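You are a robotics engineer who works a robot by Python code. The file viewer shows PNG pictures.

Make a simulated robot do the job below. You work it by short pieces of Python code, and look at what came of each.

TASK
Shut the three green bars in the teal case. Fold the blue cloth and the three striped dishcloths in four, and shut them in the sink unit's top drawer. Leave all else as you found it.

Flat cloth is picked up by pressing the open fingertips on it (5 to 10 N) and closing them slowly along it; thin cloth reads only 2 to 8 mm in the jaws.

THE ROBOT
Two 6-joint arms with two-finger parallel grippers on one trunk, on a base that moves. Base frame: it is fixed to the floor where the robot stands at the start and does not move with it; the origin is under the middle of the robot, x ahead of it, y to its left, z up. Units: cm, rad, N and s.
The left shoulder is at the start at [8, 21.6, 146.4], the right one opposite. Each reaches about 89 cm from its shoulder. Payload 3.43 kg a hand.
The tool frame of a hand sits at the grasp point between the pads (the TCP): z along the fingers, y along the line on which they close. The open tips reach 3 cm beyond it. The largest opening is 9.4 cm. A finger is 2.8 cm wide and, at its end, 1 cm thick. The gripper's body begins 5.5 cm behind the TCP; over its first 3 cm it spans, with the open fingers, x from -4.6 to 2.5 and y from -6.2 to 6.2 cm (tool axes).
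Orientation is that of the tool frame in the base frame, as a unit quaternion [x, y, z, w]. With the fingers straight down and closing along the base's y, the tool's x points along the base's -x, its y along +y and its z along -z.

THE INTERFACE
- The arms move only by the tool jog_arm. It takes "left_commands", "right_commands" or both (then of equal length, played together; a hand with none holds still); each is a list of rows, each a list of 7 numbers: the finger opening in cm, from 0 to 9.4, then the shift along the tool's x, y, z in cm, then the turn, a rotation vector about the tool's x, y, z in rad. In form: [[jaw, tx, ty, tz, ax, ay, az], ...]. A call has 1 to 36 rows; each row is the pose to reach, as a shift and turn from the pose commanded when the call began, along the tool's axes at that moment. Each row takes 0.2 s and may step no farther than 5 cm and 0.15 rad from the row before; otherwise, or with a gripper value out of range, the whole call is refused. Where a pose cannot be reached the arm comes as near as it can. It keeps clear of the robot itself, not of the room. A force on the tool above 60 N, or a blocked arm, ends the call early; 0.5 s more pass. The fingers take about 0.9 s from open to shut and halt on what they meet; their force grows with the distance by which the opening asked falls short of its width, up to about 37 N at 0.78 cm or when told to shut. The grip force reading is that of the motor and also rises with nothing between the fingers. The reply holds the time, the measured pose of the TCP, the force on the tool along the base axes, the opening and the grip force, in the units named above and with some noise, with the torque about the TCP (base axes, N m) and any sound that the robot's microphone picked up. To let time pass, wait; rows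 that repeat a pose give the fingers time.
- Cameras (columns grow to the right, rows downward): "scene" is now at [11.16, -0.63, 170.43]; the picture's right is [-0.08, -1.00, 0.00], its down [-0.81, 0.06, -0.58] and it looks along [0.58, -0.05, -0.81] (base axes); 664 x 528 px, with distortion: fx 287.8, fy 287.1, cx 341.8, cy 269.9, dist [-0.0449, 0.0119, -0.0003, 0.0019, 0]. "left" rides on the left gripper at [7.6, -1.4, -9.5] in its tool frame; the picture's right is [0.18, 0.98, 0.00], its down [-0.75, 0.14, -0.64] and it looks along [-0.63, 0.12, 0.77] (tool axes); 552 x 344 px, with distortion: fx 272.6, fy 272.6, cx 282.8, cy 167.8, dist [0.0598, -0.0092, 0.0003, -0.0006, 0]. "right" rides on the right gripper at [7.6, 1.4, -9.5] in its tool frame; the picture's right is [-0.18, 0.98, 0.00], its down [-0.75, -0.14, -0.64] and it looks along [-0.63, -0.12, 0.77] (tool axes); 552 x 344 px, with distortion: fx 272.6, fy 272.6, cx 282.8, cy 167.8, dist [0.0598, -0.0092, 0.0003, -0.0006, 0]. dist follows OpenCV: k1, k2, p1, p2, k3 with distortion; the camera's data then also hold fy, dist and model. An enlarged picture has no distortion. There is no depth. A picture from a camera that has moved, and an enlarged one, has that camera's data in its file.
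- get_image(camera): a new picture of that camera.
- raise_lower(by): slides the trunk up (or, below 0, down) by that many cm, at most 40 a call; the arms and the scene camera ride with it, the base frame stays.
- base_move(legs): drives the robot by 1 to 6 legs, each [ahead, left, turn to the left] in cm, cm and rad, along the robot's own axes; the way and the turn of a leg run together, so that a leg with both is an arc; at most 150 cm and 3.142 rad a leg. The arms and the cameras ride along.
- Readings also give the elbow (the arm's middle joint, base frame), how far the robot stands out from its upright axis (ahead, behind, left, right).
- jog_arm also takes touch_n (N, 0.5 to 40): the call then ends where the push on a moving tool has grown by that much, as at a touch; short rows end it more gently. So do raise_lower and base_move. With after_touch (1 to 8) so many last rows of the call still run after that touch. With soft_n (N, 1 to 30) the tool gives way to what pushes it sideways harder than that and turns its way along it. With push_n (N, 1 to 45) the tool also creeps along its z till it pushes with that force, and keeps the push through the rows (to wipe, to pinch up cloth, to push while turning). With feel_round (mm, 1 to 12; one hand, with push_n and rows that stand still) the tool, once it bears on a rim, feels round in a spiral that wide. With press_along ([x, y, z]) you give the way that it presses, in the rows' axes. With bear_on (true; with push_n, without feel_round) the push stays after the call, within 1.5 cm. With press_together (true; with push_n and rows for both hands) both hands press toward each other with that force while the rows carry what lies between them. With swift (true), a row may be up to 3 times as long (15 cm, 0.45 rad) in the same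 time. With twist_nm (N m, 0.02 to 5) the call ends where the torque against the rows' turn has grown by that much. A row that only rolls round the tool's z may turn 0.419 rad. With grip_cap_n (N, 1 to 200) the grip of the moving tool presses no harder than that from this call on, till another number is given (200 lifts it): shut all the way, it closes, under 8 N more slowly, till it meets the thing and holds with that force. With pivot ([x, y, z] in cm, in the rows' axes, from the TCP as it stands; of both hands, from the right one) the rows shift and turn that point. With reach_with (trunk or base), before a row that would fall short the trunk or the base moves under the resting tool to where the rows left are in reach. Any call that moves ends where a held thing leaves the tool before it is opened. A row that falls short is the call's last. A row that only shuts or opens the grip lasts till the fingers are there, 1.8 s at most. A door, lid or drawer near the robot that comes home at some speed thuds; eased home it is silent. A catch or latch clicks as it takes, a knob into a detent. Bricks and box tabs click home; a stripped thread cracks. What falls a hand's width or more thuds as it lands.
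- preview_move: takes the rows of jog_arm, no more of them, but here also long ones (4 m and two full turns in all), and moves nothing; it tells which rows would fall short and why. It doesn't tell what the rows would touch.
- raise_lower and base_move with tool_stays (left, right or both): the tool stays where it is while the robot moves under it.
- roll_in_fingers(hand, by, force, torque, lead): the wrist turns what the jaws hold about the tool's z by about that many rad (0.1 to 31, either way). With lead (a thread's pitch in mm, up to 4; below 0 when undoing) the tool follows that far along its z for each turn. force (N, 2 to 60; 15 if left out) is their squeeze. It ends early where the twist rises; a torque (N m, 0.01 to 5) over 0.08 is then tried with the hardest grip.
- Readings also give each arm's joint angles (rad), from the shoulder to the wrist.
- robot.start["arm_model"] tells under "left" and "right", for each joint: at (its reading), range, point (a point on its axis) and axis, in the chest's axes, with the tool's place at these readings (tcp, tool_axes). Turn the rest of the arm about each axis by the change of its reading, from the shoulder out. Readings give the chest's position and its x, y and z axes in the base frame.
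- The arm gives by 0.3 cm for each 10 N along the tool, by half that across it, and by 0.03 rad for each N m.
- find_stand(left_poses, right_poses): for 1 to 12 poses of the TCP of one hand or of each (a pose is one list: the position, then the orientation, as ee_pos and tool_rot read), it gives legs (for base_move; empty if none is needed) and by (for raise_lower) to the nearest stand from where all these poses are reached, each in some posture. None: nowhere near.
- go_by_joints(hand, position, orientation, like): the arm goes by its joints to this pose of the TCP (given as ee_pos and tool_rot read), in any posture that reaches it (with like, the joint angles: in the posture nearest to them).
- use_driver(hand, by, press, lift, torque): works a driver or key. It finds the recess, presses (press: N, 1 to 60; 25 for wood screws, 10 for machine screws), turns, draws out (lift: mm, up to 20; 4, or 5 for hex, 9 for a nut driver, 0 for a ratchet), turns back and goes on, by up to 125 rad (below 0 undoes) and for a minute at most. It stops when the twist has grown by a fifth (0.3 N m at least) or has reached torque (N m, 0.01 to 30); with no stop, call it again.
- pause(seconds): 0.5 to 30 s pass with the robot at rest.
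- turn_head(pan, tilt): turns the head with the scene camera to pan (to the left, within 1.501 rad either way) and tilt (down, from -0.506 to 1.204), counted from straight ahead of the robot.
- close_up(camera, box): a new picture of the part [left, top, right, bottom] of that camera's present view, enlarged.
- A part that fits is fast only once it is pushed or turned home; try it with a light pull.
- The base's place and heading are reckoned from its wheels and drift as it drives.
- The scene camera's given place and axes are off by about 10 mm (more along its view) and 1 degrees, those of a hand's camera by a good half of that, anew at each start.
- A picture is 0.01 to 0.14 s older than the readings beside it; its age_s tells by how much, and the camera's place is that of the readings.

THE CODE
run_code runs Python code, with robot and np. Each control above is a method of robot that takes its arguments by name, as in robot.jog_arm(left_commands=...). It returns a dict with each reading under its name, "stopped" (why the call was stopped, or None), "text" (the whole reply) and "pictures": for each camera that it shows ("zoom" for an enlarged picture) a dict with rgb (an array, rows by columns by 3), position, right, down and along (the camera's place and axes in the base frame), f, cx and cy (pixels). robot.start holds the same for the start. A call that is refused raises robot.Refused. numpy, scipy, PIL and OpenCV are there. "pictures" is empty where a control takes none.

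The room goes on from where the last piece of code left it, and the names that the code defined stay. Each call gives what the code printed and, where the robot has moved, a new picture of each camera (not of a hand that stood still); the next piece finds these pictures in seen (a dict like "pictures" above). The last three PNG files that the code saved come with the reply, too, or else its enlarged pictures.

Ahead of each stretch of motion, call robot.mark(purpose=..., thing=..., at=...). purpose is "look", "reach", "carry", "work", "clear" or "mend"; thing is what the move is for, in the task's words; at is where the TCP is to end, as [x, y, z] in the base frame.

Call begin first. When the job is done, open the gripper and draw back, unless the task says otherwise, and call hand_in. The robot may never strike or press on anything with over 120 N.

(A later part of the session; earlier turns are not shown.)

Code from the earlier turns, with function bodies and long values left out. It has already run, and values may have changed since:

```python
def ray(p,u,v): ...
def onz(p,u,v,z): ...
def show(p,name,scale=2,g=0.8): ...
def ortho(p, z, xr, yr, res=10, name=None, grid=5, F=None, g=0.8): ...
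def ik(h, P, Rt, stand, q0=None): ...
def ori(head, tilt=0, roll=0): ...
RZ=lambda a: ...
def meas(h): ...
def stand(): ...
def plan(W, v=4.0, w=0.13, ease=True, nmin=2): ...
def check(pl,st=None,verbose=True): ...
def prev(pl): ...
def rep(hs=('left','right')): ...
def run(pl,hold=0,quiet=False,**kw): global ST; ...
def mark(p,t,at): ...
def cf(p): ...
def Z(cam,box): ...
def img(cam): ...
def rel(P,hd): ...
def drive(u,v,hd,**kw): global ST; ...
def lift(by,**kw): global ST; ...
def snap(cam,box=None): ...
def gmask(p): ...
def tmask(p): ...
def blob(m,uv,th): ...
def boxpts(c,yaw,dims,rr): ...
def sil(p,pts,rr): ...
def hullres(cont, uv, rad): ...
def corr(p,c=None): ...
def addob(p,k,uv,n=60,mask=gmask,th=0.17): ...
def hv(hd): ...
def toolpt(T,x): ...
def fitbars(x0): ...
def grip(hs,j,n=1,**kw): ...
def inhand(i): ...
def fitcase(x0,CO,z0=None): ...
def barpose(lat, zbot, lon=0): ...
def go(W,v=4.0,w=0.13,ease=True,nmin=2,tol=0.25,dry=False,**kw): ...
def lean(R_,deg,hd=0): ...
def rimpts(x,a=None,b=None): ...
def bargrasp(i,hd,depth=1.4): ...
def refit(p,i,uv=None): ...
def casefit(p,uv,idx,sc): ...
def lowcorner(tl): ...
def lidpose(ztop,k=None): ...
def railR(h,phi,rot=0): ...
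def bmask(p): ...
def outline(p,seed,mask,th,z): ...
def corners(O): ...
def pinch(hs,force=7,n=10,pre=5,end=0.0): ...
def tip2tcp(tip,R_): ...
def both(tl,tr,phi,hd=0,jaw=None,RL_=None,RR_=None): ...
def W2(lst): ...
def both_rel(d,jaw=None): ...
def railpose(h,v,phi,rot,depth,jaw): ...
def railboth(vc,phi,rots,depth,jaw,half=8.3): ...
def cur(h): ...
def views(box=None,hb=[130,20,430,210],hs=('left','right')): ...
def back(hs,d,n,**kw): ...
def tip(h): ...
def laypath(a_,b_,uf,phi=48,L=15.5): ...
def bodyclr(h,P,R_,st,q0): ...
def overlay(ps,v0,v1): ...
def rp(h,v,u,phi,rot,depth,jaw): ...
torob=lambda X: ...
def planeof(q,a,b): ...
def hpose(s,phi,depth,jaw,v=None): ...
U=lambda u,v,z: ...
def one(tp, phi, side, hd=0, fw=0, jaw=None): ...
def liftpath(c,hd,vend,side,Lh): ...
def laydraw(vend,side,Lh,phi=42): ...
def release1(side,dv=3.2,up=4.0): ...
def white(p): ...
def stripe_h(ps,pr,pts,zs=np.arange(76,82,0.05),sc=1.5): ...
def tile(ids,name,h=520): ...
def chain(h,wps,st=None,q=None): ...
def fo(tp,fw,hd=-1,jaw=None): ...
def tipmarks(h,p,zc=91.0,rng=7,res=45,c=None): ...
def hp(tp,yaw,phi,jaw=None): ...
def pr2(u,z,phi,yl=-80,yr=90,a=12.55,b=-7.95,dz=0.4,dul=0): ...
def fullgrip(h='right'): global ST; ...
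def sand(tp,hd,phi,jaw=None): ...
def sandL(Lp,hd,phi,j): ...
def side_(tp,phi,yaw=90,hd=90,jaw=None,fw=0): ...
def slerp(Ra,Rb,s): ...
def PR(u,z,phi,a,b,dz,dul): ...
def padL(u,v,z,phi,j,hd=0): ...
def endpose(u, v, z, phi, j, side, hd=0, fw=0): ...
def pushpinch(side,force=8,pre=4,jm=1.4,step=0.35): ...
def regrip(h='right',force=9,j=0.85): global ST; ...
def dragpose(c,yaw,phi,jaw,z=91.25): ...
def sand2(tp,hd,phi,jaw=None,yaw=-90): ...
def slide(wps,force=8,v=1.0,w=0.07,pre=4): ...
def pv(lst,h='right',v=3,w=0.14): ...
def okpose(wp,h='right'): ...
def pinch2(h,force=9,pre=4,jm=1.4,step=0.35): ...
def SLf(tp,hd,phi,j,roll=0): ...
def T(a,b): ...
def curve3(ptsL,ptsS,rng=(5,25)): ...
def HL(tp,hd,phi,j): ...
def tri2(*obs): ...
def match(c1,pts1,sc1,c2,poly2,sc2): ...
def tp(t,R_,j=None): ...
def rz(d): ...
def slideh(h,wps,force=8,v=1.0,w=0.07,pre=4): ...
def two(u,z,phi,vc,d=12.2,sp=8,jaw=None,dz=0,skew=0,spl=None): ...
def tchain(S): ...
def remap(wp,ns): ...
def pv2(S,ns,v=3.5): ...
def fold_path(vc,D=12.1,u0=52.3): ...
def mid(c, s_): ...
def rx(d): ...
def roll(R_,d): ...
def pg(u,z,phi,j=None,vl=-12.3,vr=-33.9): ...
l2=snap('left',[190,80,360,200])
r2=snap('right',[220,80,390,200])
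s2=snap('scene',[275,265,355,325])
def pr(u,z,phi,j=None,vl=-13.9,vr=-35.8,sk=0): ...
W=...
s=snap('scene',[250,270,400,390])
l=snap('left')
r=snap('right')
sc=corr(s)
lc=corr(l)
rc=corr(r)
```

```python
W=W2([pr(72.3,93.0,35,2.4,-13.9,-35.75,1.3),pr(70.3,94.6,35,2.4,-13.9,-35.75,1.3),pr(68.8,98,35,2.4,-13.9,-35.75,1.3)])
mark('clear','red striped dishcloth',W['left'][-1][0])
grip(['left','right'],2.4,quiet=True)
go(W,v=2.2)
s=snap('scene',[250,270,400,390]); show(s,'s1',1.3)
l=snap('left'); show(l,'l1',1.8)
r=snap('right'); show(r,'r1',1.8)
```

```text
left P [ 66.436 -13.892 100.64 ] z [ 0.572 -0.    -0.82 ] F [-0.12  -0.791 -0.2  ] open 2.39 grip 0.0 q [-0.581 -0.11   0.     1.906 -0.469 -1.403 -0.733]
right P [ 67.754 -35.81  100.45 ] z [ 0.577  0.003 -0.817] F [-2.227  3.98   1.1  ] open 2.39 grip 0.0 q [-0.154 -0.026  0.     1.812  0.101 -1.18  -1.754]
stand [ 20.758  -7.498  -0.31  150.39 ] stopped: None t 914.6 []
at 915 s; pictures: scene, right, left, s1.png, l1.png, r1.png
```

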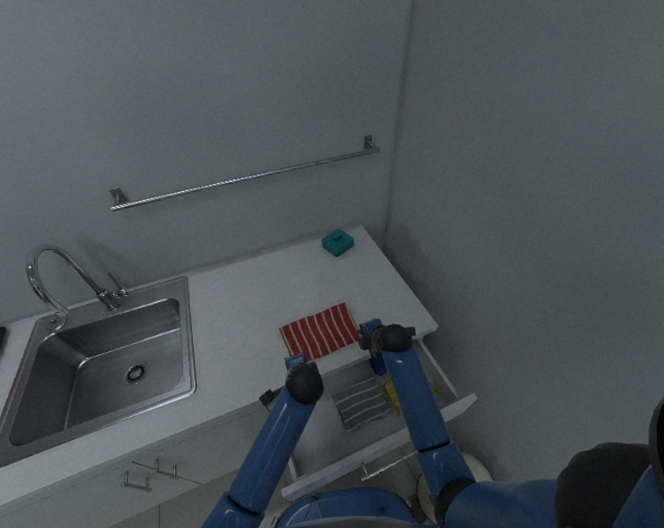

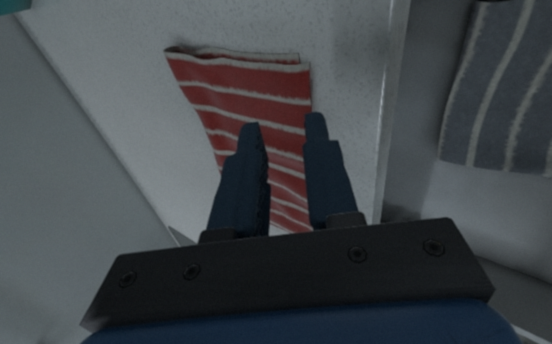

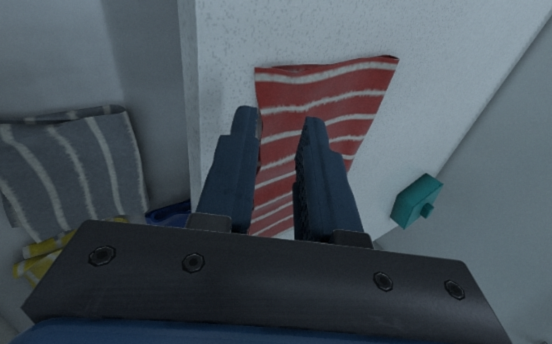

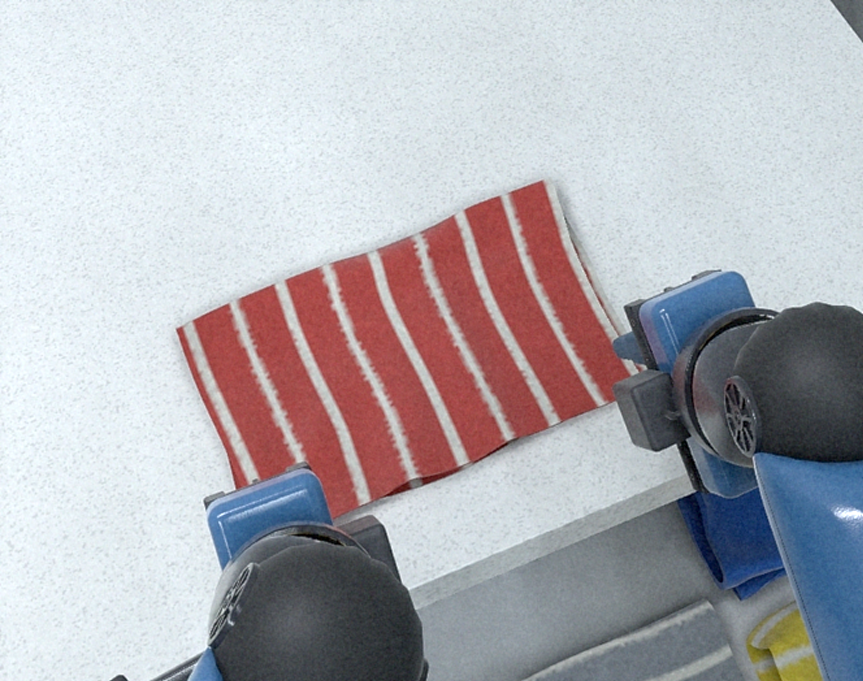

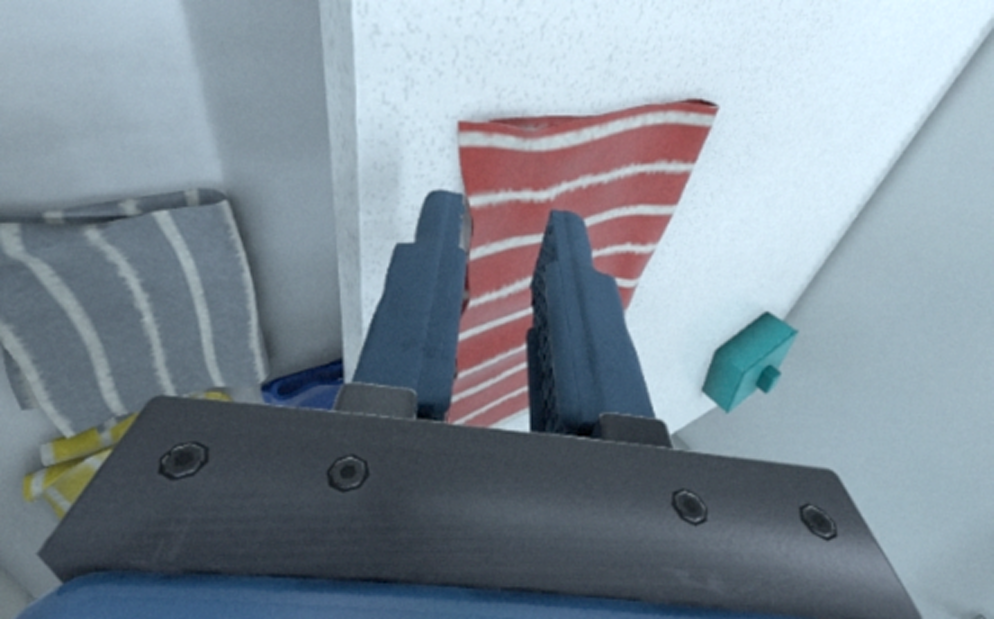

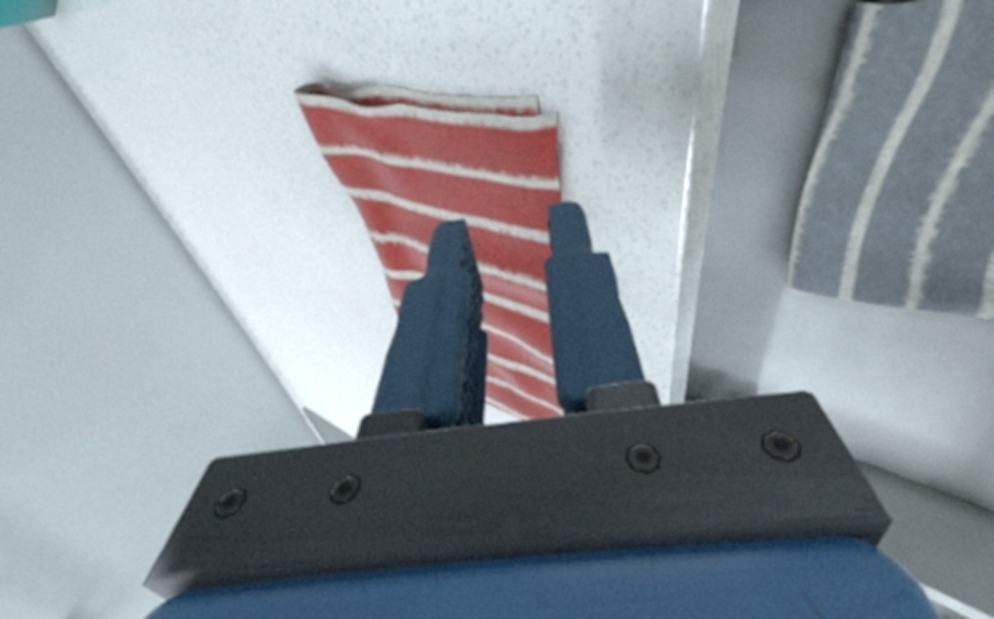

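```python
sc=corr(s); lc=corr(l); rc=corr(r)
print('near',onz(lc,458/1.8,122/1.8,91.3),onz(rc,557/1.8,113/1.8,91.3),onz(rc,538/1.8,96/1.8,91.1))
print('far',onz(lc,717/1.8,105/1.8,91.8),onz(rc,296/1.8,92/1.8,91.8), onz(sc,177/1.3,329/1.3,91.8),onz(sc,548/1.3,181/1.3,91.8))
LW=two(61,98,58,-17,jaw=6.4)[0]
LW=(LW[0]+[0,5,0],LW[1],6.4)
c0=[78.5,-25.5]
A=dragpose(c0,2,0,9,95); B=dragpose(c0,2,0,9,91.7)
mid=(np.array([73,-32,101.]),slerp(cur('right')[1],A[1],0.55),6.5)
Lm=((cur('left')[0]+LW[0])/2,slerp(cur('left')[1],LW[1],0.5),4.5)
W={'left':[Lm,LW,LW],'right':[mid,A,B]}
pl=go(W,v=3.5,dry=True)
```

```text
near [ 70.742 -13.148  91.3  ] [ 71.672 -37.522  91.3  ] [ 72.618 -38.059  91.1  ]
far [ 87.588 -13.523  91.8  ] [ 88.316 -37.668  91.8  ] [ 86.572 -13.114  91.8  ] [ 87.248 -37.877  91.8  ]
left n 18 err 0.00 row 1 wrist min -1.39 max -0.99 elbow 1.91..2.03 q end [-0.814 -0.568  0.     2.017 -0.986 -0.99  -0.149]
right n 18 err 0.00 row 15 wrist min -1.61 max -1.19 elbow 0.63..1.81 q end [-0.397  0.721  0.     0.632  0.    -1.354  0.052]
left rows 18 ik err 0.00 max dq 0.08 q end [-0.814 -0.568  0.     2.017 -0.986 -0.99  -0.149] elbow [ 27.835  25.394 117.871] arm low over counter None cam low 104.0
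right rows 18 ik err 0.00 max dq 0.15 q end [-0.397  0.721  0.     0.632  0.    -1.354  0.052] elbow [ 48.404 -28.139 125.646] arm low over counter 115.2 cam low 104.2
every row is in reach
at 915 s; pictures: scene
```

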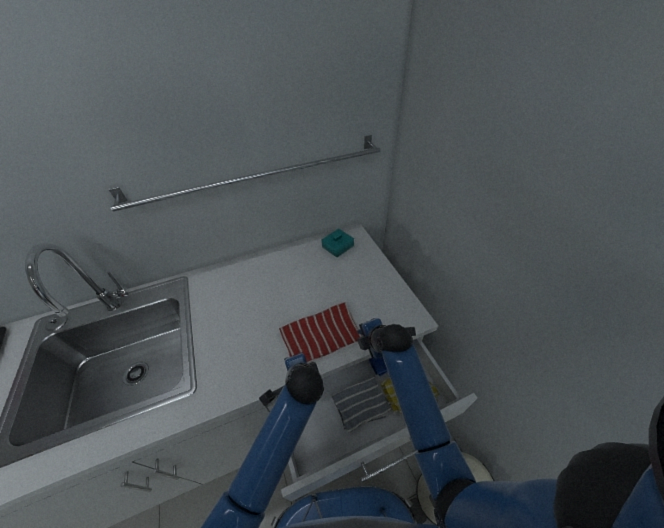

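```python
VC=-19
LW=two(59.5,95,62,VC,jaw=6.4)[0]
c0=[78.5,-25.4]
A=dragpose(c0,2,0,9,95); B=dragpose(c0,2,0,9,91.7)
mid=(np.array([73,-32,101.]),slerp(cur('right')[1],A[1],0.55),6.5)
Lm=((cur('left')[0]+LW[0])/2+[0,0,0.8],slerp(cur('left')[1],LW[1],0.55),4.5)
W={'left':[Lm,LW,LW],'right':[mid,A,B]}
chain('right',[dragpose(np.array(c0)+(np.array([76.1,VC-1.0])-c0)*t,2+90*t,0,9,91.3) for t in (0,.25,.5,.75,1)],q=np.array([-0.397,0.721,0.,0.632,0.,-1.354,0.052]))
pl=go(W,v=3.5,dry=True)
mark('reach','red striped dishcloth',B[0])
go(W,v=3.5)
s=snap('scene',[250,270,400,390]); show(s,'s1',1.3)
r=snap('right'); show(r,'r1',1.8)
```

```text
[ 78.5 -25.4  94.3] err 0.00 [-0.4   0.73  0.    0.6   0.   -1.33  0.05]
[ 77.9 -24.   94.3] err 0.00 [-0.42  0.7   0.    0.66  0.   -1.36 -0.31]
[ 77.3 -22.7  94.3] err 0.00 [-0.45  0.68  0.    0.7   0.   -1.38 -0.68]
[ 76.7 -21.4  94.3] err 0.00 [-0.47  0.66  0.    0.74  0.   -1.4  -1.05]
[ 76.1 -20.   94.3] err 0.00 [-0.5   0.64  0.    0.77  0.   -1.41 -1.42]
left n 18 err 0.00 row 2 wrist min -1.39 max -1.15 elbow 1.76..1.93 q end [-1.065 -0.377  0.     1.765 -1.121 -1.173  0.077]
right n 18 err 0.00 row 15 wrist min -1.61 max -1.19 elbow 0.63..1.81 q end [-0.399  0.722  0.     0.631  0.    -1.353  0.054]
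left rows 18 ik err 0.00 max dq 0.09 q end [-1.065 -0.377  0.     1.765 -1.121 -1.173  0.077] elbow [ 32.982  20.338 115.352] arm low over counter None cam low 100.3
right rows 18 ik err 0.00 max dq 0.15 q end [-0.399  0.722  0.     0.631  0.    -1.353  0.054] elbow [ 48.414 -28.091 125.661] arm low over counter 115.2 cam low 104.2
every row is in reach
left P [ 56.851 -12.474  96.43 ] z [ 0.873 -0.14  -0.467] F [ 0.943 -0.447  1.2  ] open 6.39 grip 0.0 q [-1.065 -0.379  0.     1.77  -1.117 -1.173  0.068]
right P [ 78.469 -25.423  94.75 ] z [ 0.006  0.002 -1.   ] F [-1.158  1.694  0.6  ] open 9.04 grip 0.0 q [-0.398  0.71   0.     0.654  0.002 -1.36   0.052]
stand [ 20.733  -7.464  -0.31  150.39 ] stopped: None t 918.6 []
at 919 s; pictures: scene, right, left, s1.png, r1.png
```

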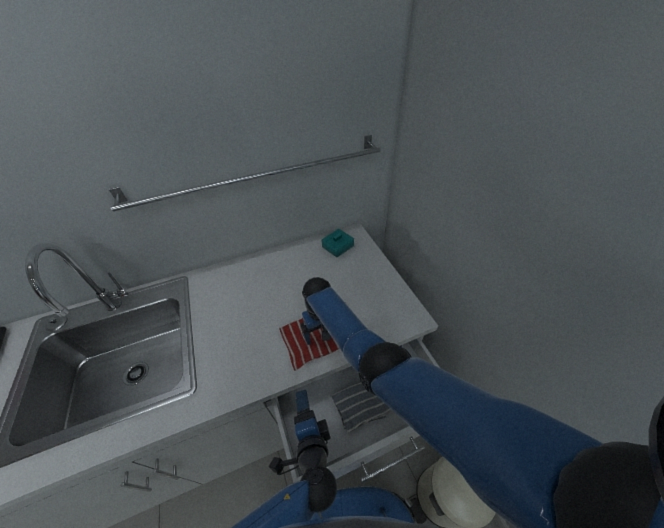

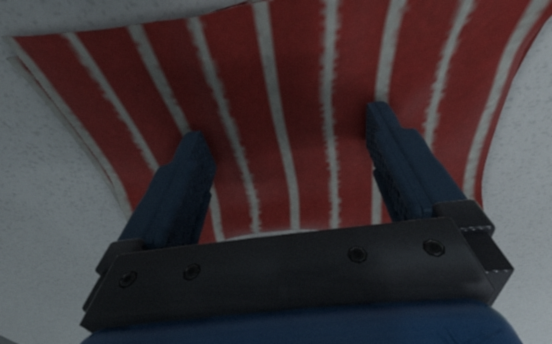

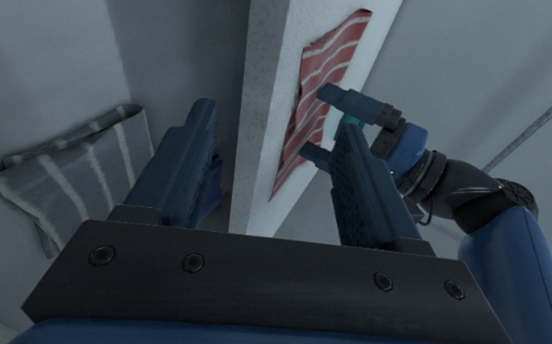

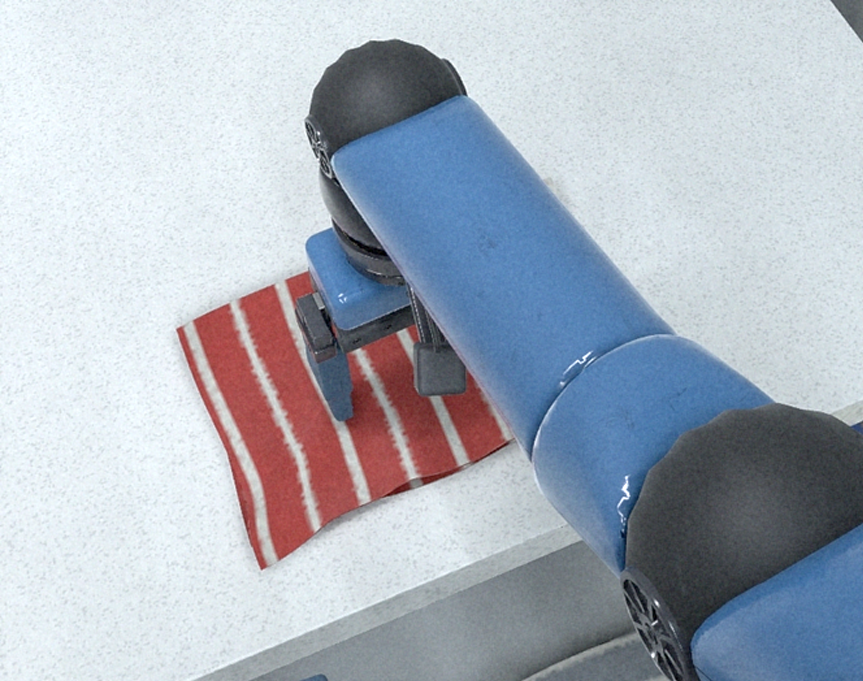

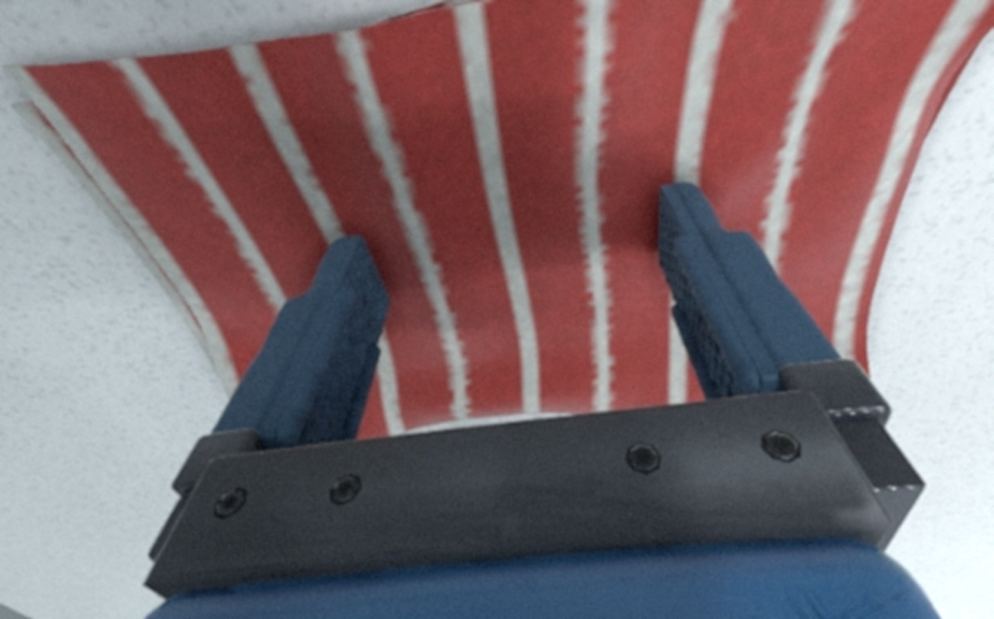

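```python
z0=tip('right')[2]
wps=[dragpose(c,y,0,9,z0) for c,y in [([78.5,-24.2],24),([78.4,-22.8],46),([78.0,-21.5],66),([77.2,-20.6],80),([76.15,-20.0],90.3)]]
mark('work','red striped dishcloth (turn it for the second fold)',wps[-1][0])
slideh('right',wps,force=8,v=1,w=0.07,pre=4)
print(tip('right'))
s=snap('scene',[250,270,400,390]); show(s,'s1',1.3)
l=snap('left'); show(l,'l1',1.8)
r=snap('right'); show(r,'r1',1.8)
```

```text
30
right P [ 76.344 -19.972  94.21 ] z [ 0.002  0.001 -1.   ] F [-1.287  1.511  8.7  ] open 9.02 grip 0.0 q [-0.497  0.651  0.     0.745  0.002 -1.395 -1.384]
stand [ 20.653  -7.462  -0.31  150.39 ] stopped: None t 924.9 []
[ 76.349 -19.968  91.21 ]
at 925 s; pictures: scene, right, s1.png, l1.png, r1.png
```

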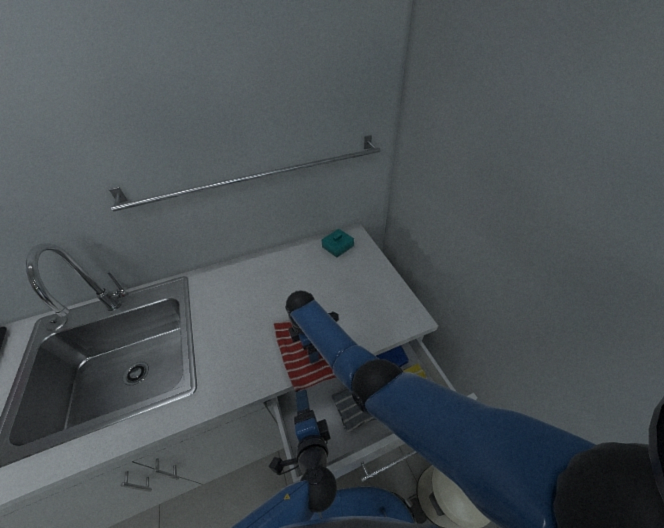

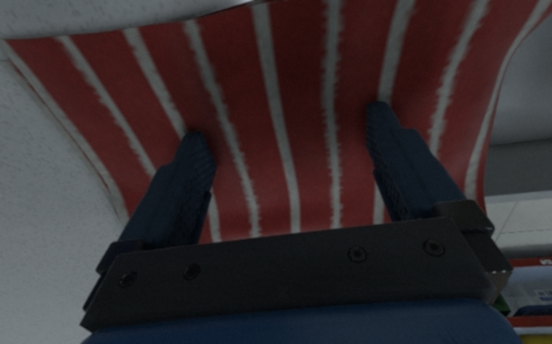

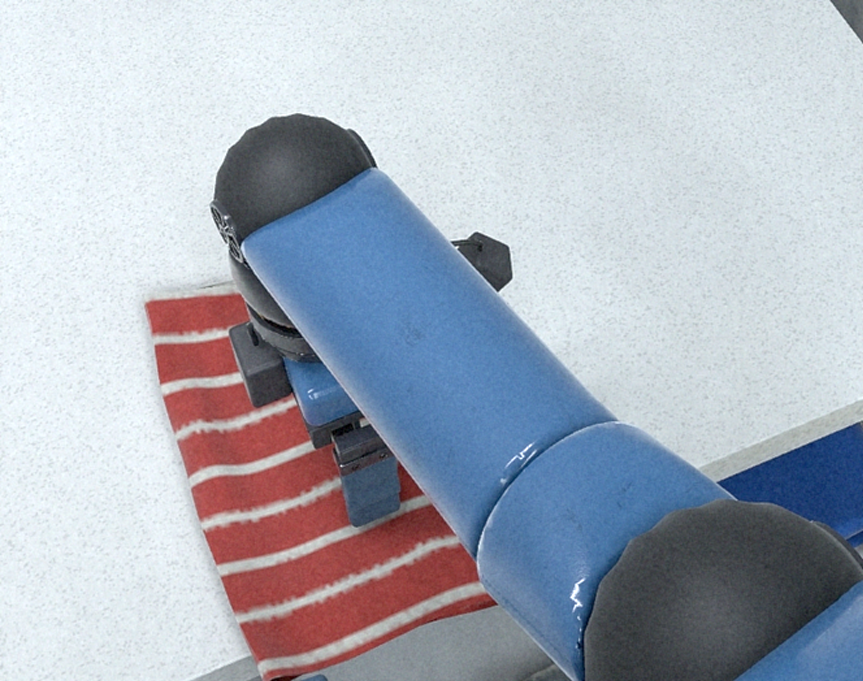

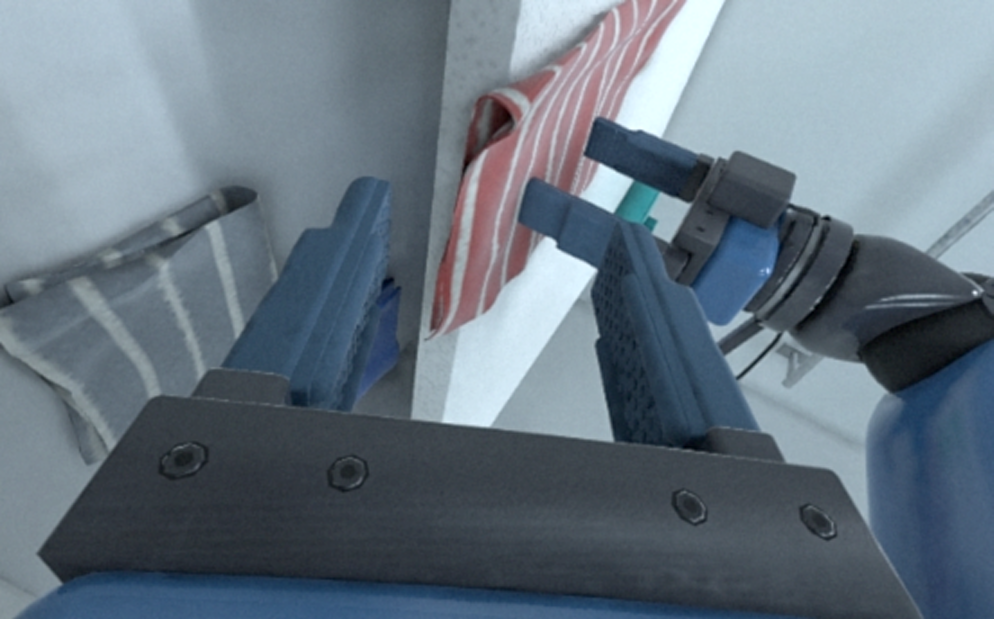

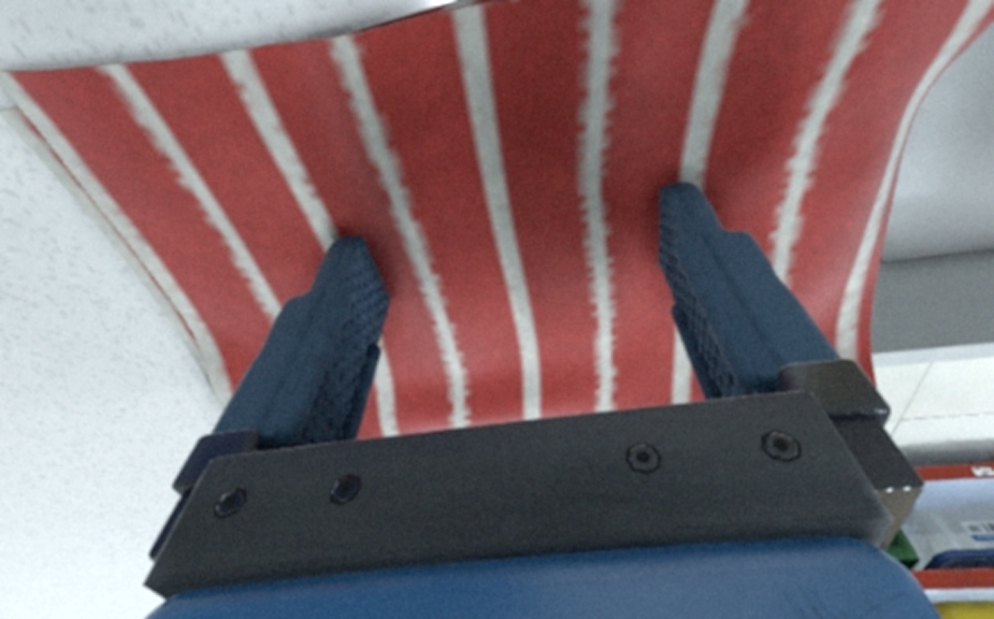

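```python
s2=snap('scene',[275,355,355,415]); show(s2,'s2',1.3)
l2=snap('left',[205,30,345,200]); show(l2,'l2',1.5)
ortho(corr(snap('scene',[255,300,375,410])),91.2,(60,92),(-32,-4),20,'o1',2)
print(l2['rgb'].shape)
```

```text
(347, 552, 3)
at 925 s; pictures: s2.png, l2.png, o1.png
```

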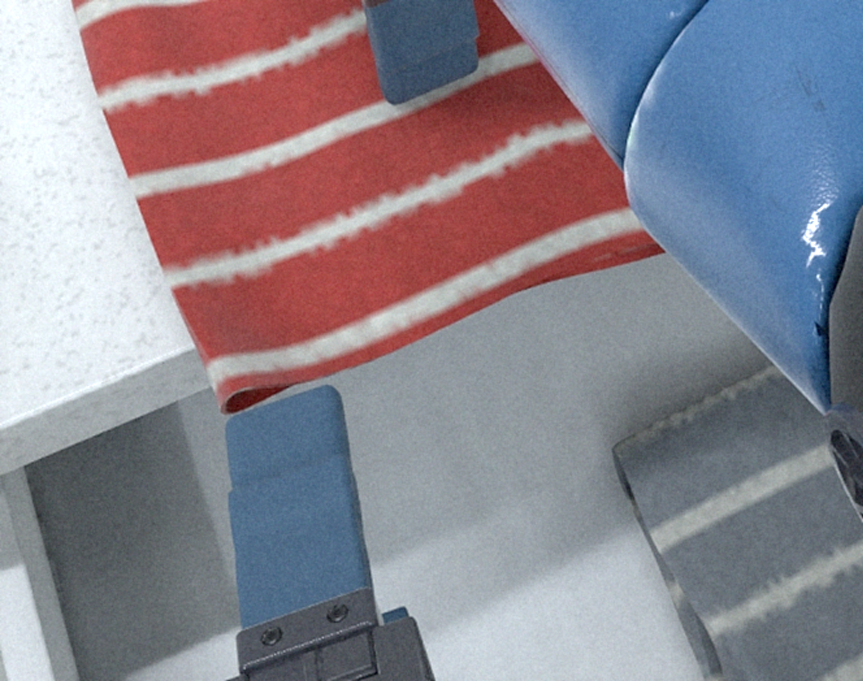

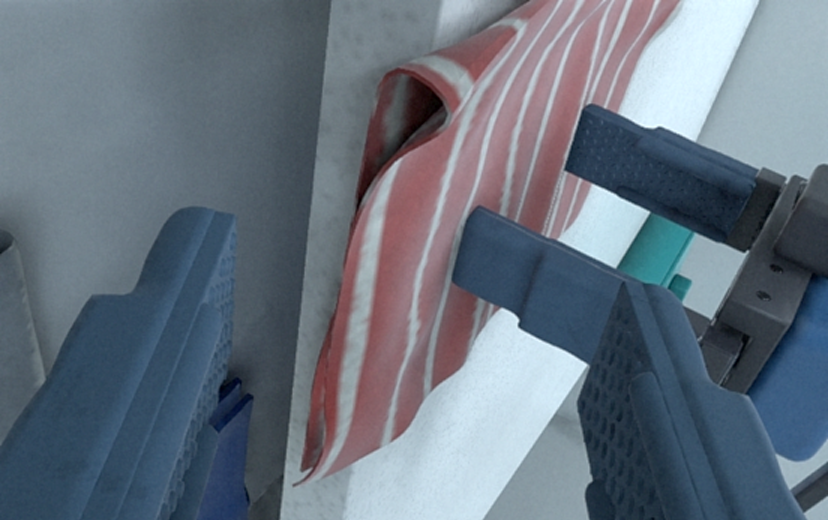

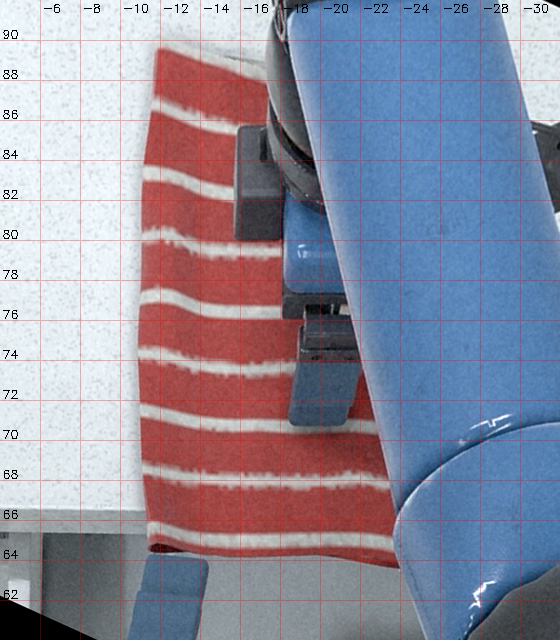

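```python
s2c=corr(s2); l2c=corr(l2); rc=corr(r)
print('loop',tri2((s2c,222/1.3,405/1.3),(l2c,402/1.5,69/1.5)))
print('loop low',tri2((s2c,230/1.3,413/1.3),(l2c,380/1.5,85/1.5)))
match(s2c,[(300,385),(400,347),(520,291),(600,271),(660,253)],1.3,l2c,[(378,95),(362,170),(355,215),(340,290),(315,380),(303,470)],1.5)
# right corner from left cam ray, on planes
for v_ in (-26,-27,-28):
    o,d=ray(l2c,295/1.5,485/1.5); print('top corner',(o+d*(v_-o[1])/d[1]).round(1)); o,d=ray(l2c,302/1.5,471/1.5); print('  low corner',(o+d*(v_-o[1])/d[1]).round(1))
# counter top edge seen from left cam
print([onz(l2c,a/1.5,b/1.5,90.82).round(2) for a,b in [(440,20),(348,500)]])
print([onz(s2c,a/1.3,b/1.3,90.82).round(2) for a,b in [(10,428),(185,350)]])
```

```text
loop (array([ 64.566, -11.51 ,  91.428]), 0.07911861714356341)
loop low (array([ 64.282, -11.745,  91.188]), 0.21195463683328244)
(300, 385) [([64.5, -13.5, 90.9], [368.0, 142.0], 0.02)]
(400, 347) [([64.3, -16.4, 90.8], [349.0, 247.0], 0.0)]
(520, 291) [([64.5, -20.0, 90.4], [326.0, 341.0], 0.03)]
(600, 271) [([64.1, -22.2, 90.4], [312.0, 403.0], 0.02)]
(660, 253) [([63.8, -24.0, 90.5], [306.0, 446.0], 0.01)]
top corner [ 63.7 -26.   90.4]
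  low corner [ 64.3 -26.   90.2]
top corner [ 64.4 -27.   90. ]
  low corner [ 65.  -27.   89.8]
top corner [ 65.  -28.   89.6]
  low corner [ 65.7 -28.   89.4]
[array([ 67.27, -11.52,  90.82]), array([ 67.05, -30.12,  90.82])]
[array([66.65, -6.05, 90.82]), array([ 66.69, -10.98,  90.82])]
at 925 s; pictures: none, as the robot has not moved
```

```python
z0=tip('right')[2]; t0=tip('right')
P,R_=cur('right')
mark('work','red striped dishcloth (turn it for the second fold)',P+[-0.6,0,0])
slideh('right',[(P+[-0.65,0,0],R_,9)],force=8,v=0.35,w=0.07,pre=0)
VC=-19.4
P,R_=cur('right')
pre=two(61,92.3,65,VC,jaw=6.4)
Rr=pre[1][1]
up=(P+[-0.3,0,3.0],R_,9)
m1=(tip2tcp([71.5,-22.5,97.5],slerp(R_,Rr,0.35)),slerp(R_,Rr,0.35),8)
m2=(tip2tcp([64,-24.8,97.2],slerp(R_,Rr,0.75)),slerp(R_,Rr,0.75),6.8)
m3=(tip2tcp([60.6,-25.5,94.2],slerp(R_,Rr,0.97)),slerp(R_,Rr,0.97),6.4)
Lc=cur('left')
L1=(Lc[0],Lc[1],6.4)
L3=((Lc[0]+pre[0][0])/2,slerp(Lc[1],pre[0][1],.5),6.4)
W={'left':[L1,L1,L1,L3,pre[0]],'right':[up,m1,m2,m3,pre[1]]}
pl=go(W,v=3.2,dry=True)
d=pl['right']
for P_,R2,row in zip(d['P'],d['R'],d['rows']):
    j=row[0]; pts=[P_+R2@np.array([x,s_*(j/2+t_),3]) for x in(-1.4,1.4) for s_ in(-1,1) for t_ in (0,1)]
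    lo=min(pts,key=lambda p:p[2]); print(np.round(lo,1),end=' ')
```

```text
3
right P [ 75.692 -20.004  94.21 ] z [ 0.003  0.003 -1.   ] F [-0.845  0.432  7.7  ] open 9.02 grip 0.0 q [-0.499  0.62   0.     0.803  0.002 -1.419 -1.384]
stand [ 20.633  -7.459  -0.31  150.39 ] stopped: None t 925.8 []
left n 14 err 0.00 row 10 wrist min -1.17 max -1.10 elbow 1.60..1.76 q end [-1.019 -0.324  0.     1.601 -1.228 -1.096  0.187]
right n 14 err 0.00 row 12 wrist min -1.58 max -0.13 elbow 0.84..1.92 q end [-0.4   -0.399  0.     1.652  0.466 -0.128 -1.996]
left rows 14 ik err 0.00 max dq 0.06 q end [-1.019 -0.324  0.     1.601 -1.228 -1.096  0.187] elbow [ 32.867  18.444 114.872] arm low over counter None cam low 97.1
right rows 14 ik err 0.00 max dq 0.24 q end [-0.4   -0.399  0.     1.652  0.466 -0.128 -1.996] elbow [ 11.023 -31.395 115.575] arm low over counter 115.5 cam low 97.1
every row is in reach
[ 70.2 -21.4  92. ] [ 70.  -21.4  94. ] [ 69.5 -21.7  95.1] [ 68.7 -22.5  95.6] [ 67.7 -23.4  95.7] [ 66.7 -24.1  95.4] [ 65.4 -24.8  95.1] [ 64.  -25.3  94.7] [ 62.5 -25.9  94.2] [ 61.2 -26.3  93.8] [ 59.7 -26.7  92.7] [ 58.8 -26.9  90.9] [ 59.2 -26.9  89.1] [ 59.4 -26.9  88.4]
at 926 s; pictures: scene, right
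```

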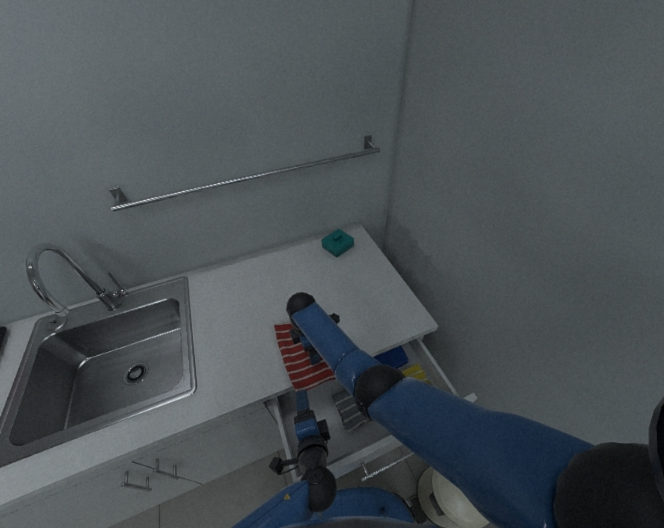

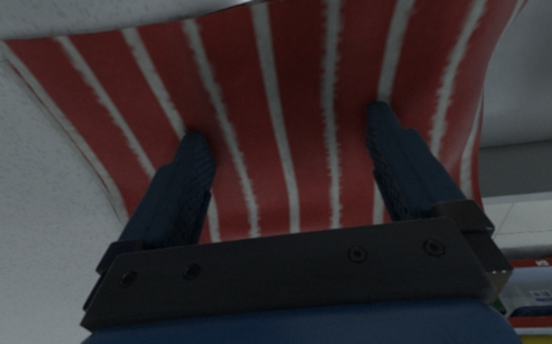

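```python
mark('reach','red striped dishcloth',pre[1][0])
go(W,v=3.2)
s=snap('scene',[255,300,375,410]); show(s,'s1',1.3)
l=snap('left'); show(l,'l1',1.8)
r=snap('right'); show(r,'r1',1.8)
```

```text
left P [ 58.216 -12.874  93.63 ] z [ 0.896 -0.147 -0.42 ] F [-0.327 -0.153  1.1  ] open 6.39 grip 0.1 q [-1.023 -0.33   0.     1.609 -1.223 -1.096  0.185]
right P [ 58.077 -25.952  93.14 ] z [ 0.899  0.134 -0.416] F [-2.381  5.622  1.3  ] open 6.35 grip 0.2 q [-0.407 -0.401  0.     1.639  0.457 -0.106 -1.988]
stand [ 20.671  -7.475  -0.31  150.39 ] stopped: None t 929.4 []
at 929 s; pictures: scene, right, left, s1.png, l1.png, r1.png
```

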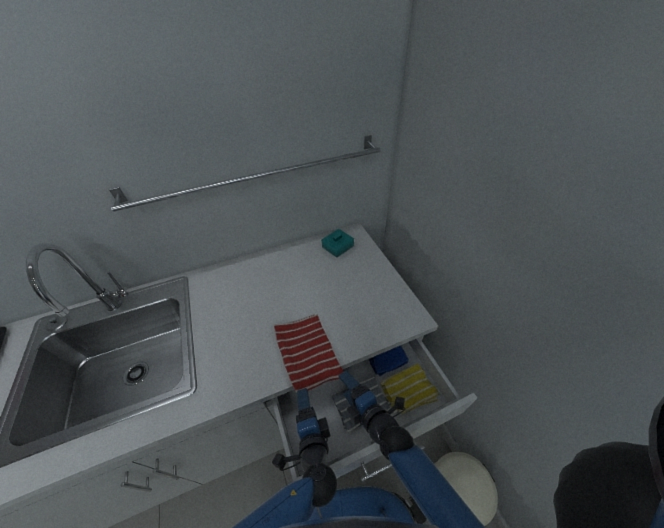

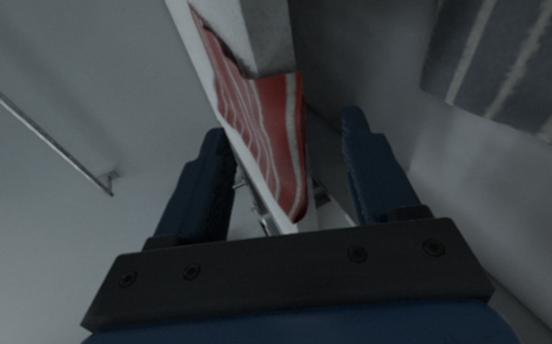

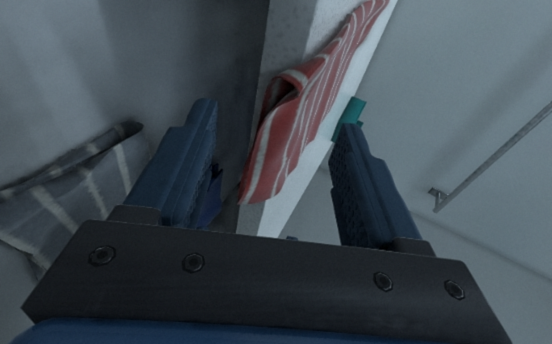

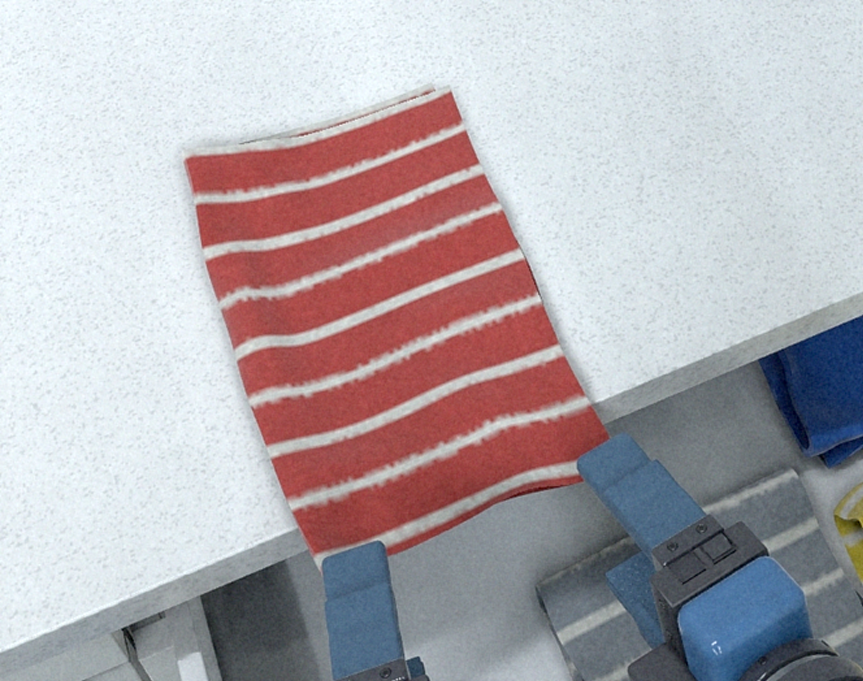

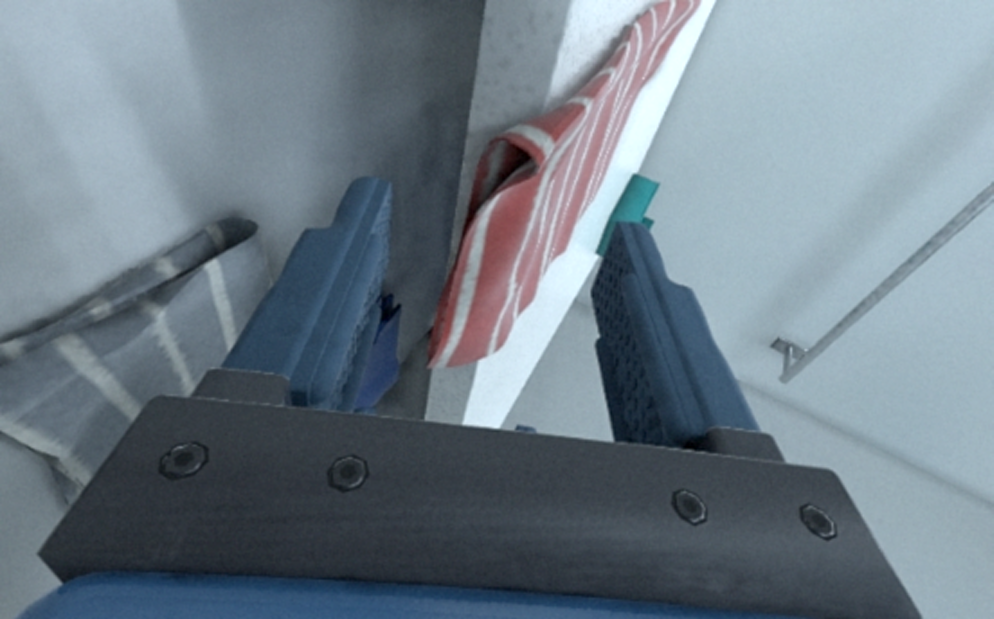

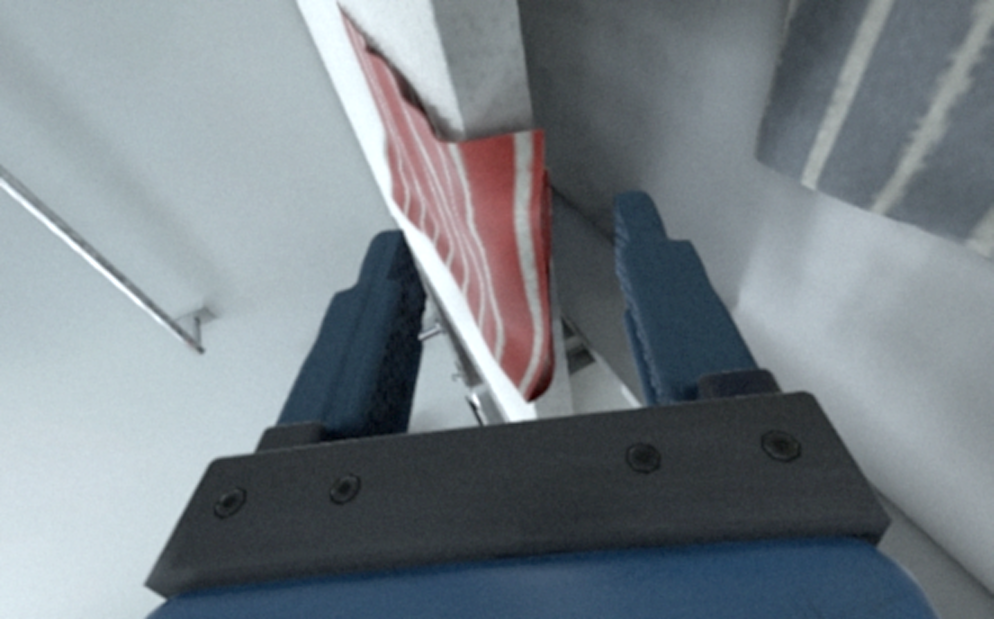

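```python
sc=corr(s); lc=corr(l); rc=corr(r)
r2=snap('right',[230,40,390,240]); show(r2,'r2',1.6)
l2=snap('left',[200,50,340,215]); show(l2,'l2',1.6)
print('right corner',tri2((rc,542/1.8,129/1.8),(lc,430/1.8,367/1.8)))
print('loop',tri2((rc,533/1.8,402/1.8),(lc,500/1.8,136/1.8)))
print('edge pt right side',tri2((rc,455/1.8,142/1.8),(lc,478/1.8,361/1.8),(sc,594/1.3,410/1.3)))
match(sc,[(400,551),(450,532),(500,503),(540,490),(575,483)],1.3,rc,[(548,175),(553,205),(550,270),(553,330),(553,375),(540,398)],1.8)
match(sc,[(400,551),(450,532),(500,503),(540,490),(575,483)],1.3,lc,[(485,150),(470,205),(458,255),(445,290),(432,330),(429,365)],1.8)
for nm,c,pts in (('L top',lc,[(568,10),(547,100),(470,400)]),('R top',rc,[(437,10),(462,130),(538,410)]),('S',sc,[(100,610),(280,535),(620,398),(800,322)])):
    k=1.3 if nm=='S' else 1.8
    print(nm,[onz(c,a/k,b/k,90.82).round(2)[:2].tolist() for a,b in pts])
print('L bot',[onz(lc,a/1.8,b/1.8,87.7).round(2)[:2].tolist() for a,b in [(484,10),(465,150),(425,410)]])
print('R bot',[onz(rc,a/1.8,b/1.8,87.7).round(2)[:2].tolist() for a,b in [(518,10),(532,120),(572,405)]])
ortho(sc,91.2,(60,92),(-32,-6),20,'o1',2)
```

```text
right corner (array([ 64.344, -27.085,  88.859]), 0.13844408094252436)
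loop (array([ 63.656, -11.678,  91.236]), 0.4938649242021231)
edge pt right side (array([ 66.026, -26.726,  91.256]), 0.2760004411162989)
(400, 551) [([63.9, -15.4, 89.9], [553.0, 347.0], 0.01)]
(450, 532) [([63.8, -17.9, 89.7], [552.0, 315.0], 0.01)]
(500, 503) [([64.3, -20.7, 89.2], [550.0, 264.0], 0.02)]
(540, 490) [([64.2, -22.8, 88.9], [552.0, 226.0], 0.02)]
(575, 483) [([63.8, -24.6, 89.0], [552.0, 198.0], 0.02)]
(400, 551) [([63.9, -15.4, 90.0], [467.0, 215.0], 0.02)]
(450, 532) [([63.8, -17.9, 89.8], [455.0, 262.0], 0.01)]
(500, 503) [([64.3, -20.7, 89.2], [444.0, 294.0], 0.01)]
(540, 490) [([64.1, -22.8, 89.0], [434.0, 323.0], 0.02)]
(575, 483) [([63.7, -24.5, 89.2], [430.0, 351.0], 0.0)]
L top [[67.13, -8.89], [67.36, -11.87], [67.5, -33.49]]
R top [[66.36, -31.03], [67.05, -26.73], [66.22, -6.42]]
S [[66.82, -1.68], [66.65, -10.37], [66.1, -28.11], [65.95, -38.41]]
L bot [[67.68, -9.99], [67.69, -15.45], [67.2, -37.38]]
R bot [[67.19, -29.95], [67.31, -25.84], [67.5, -2.36]]
at 929 s; pictures: r2.png, l2.png, o1.png
```

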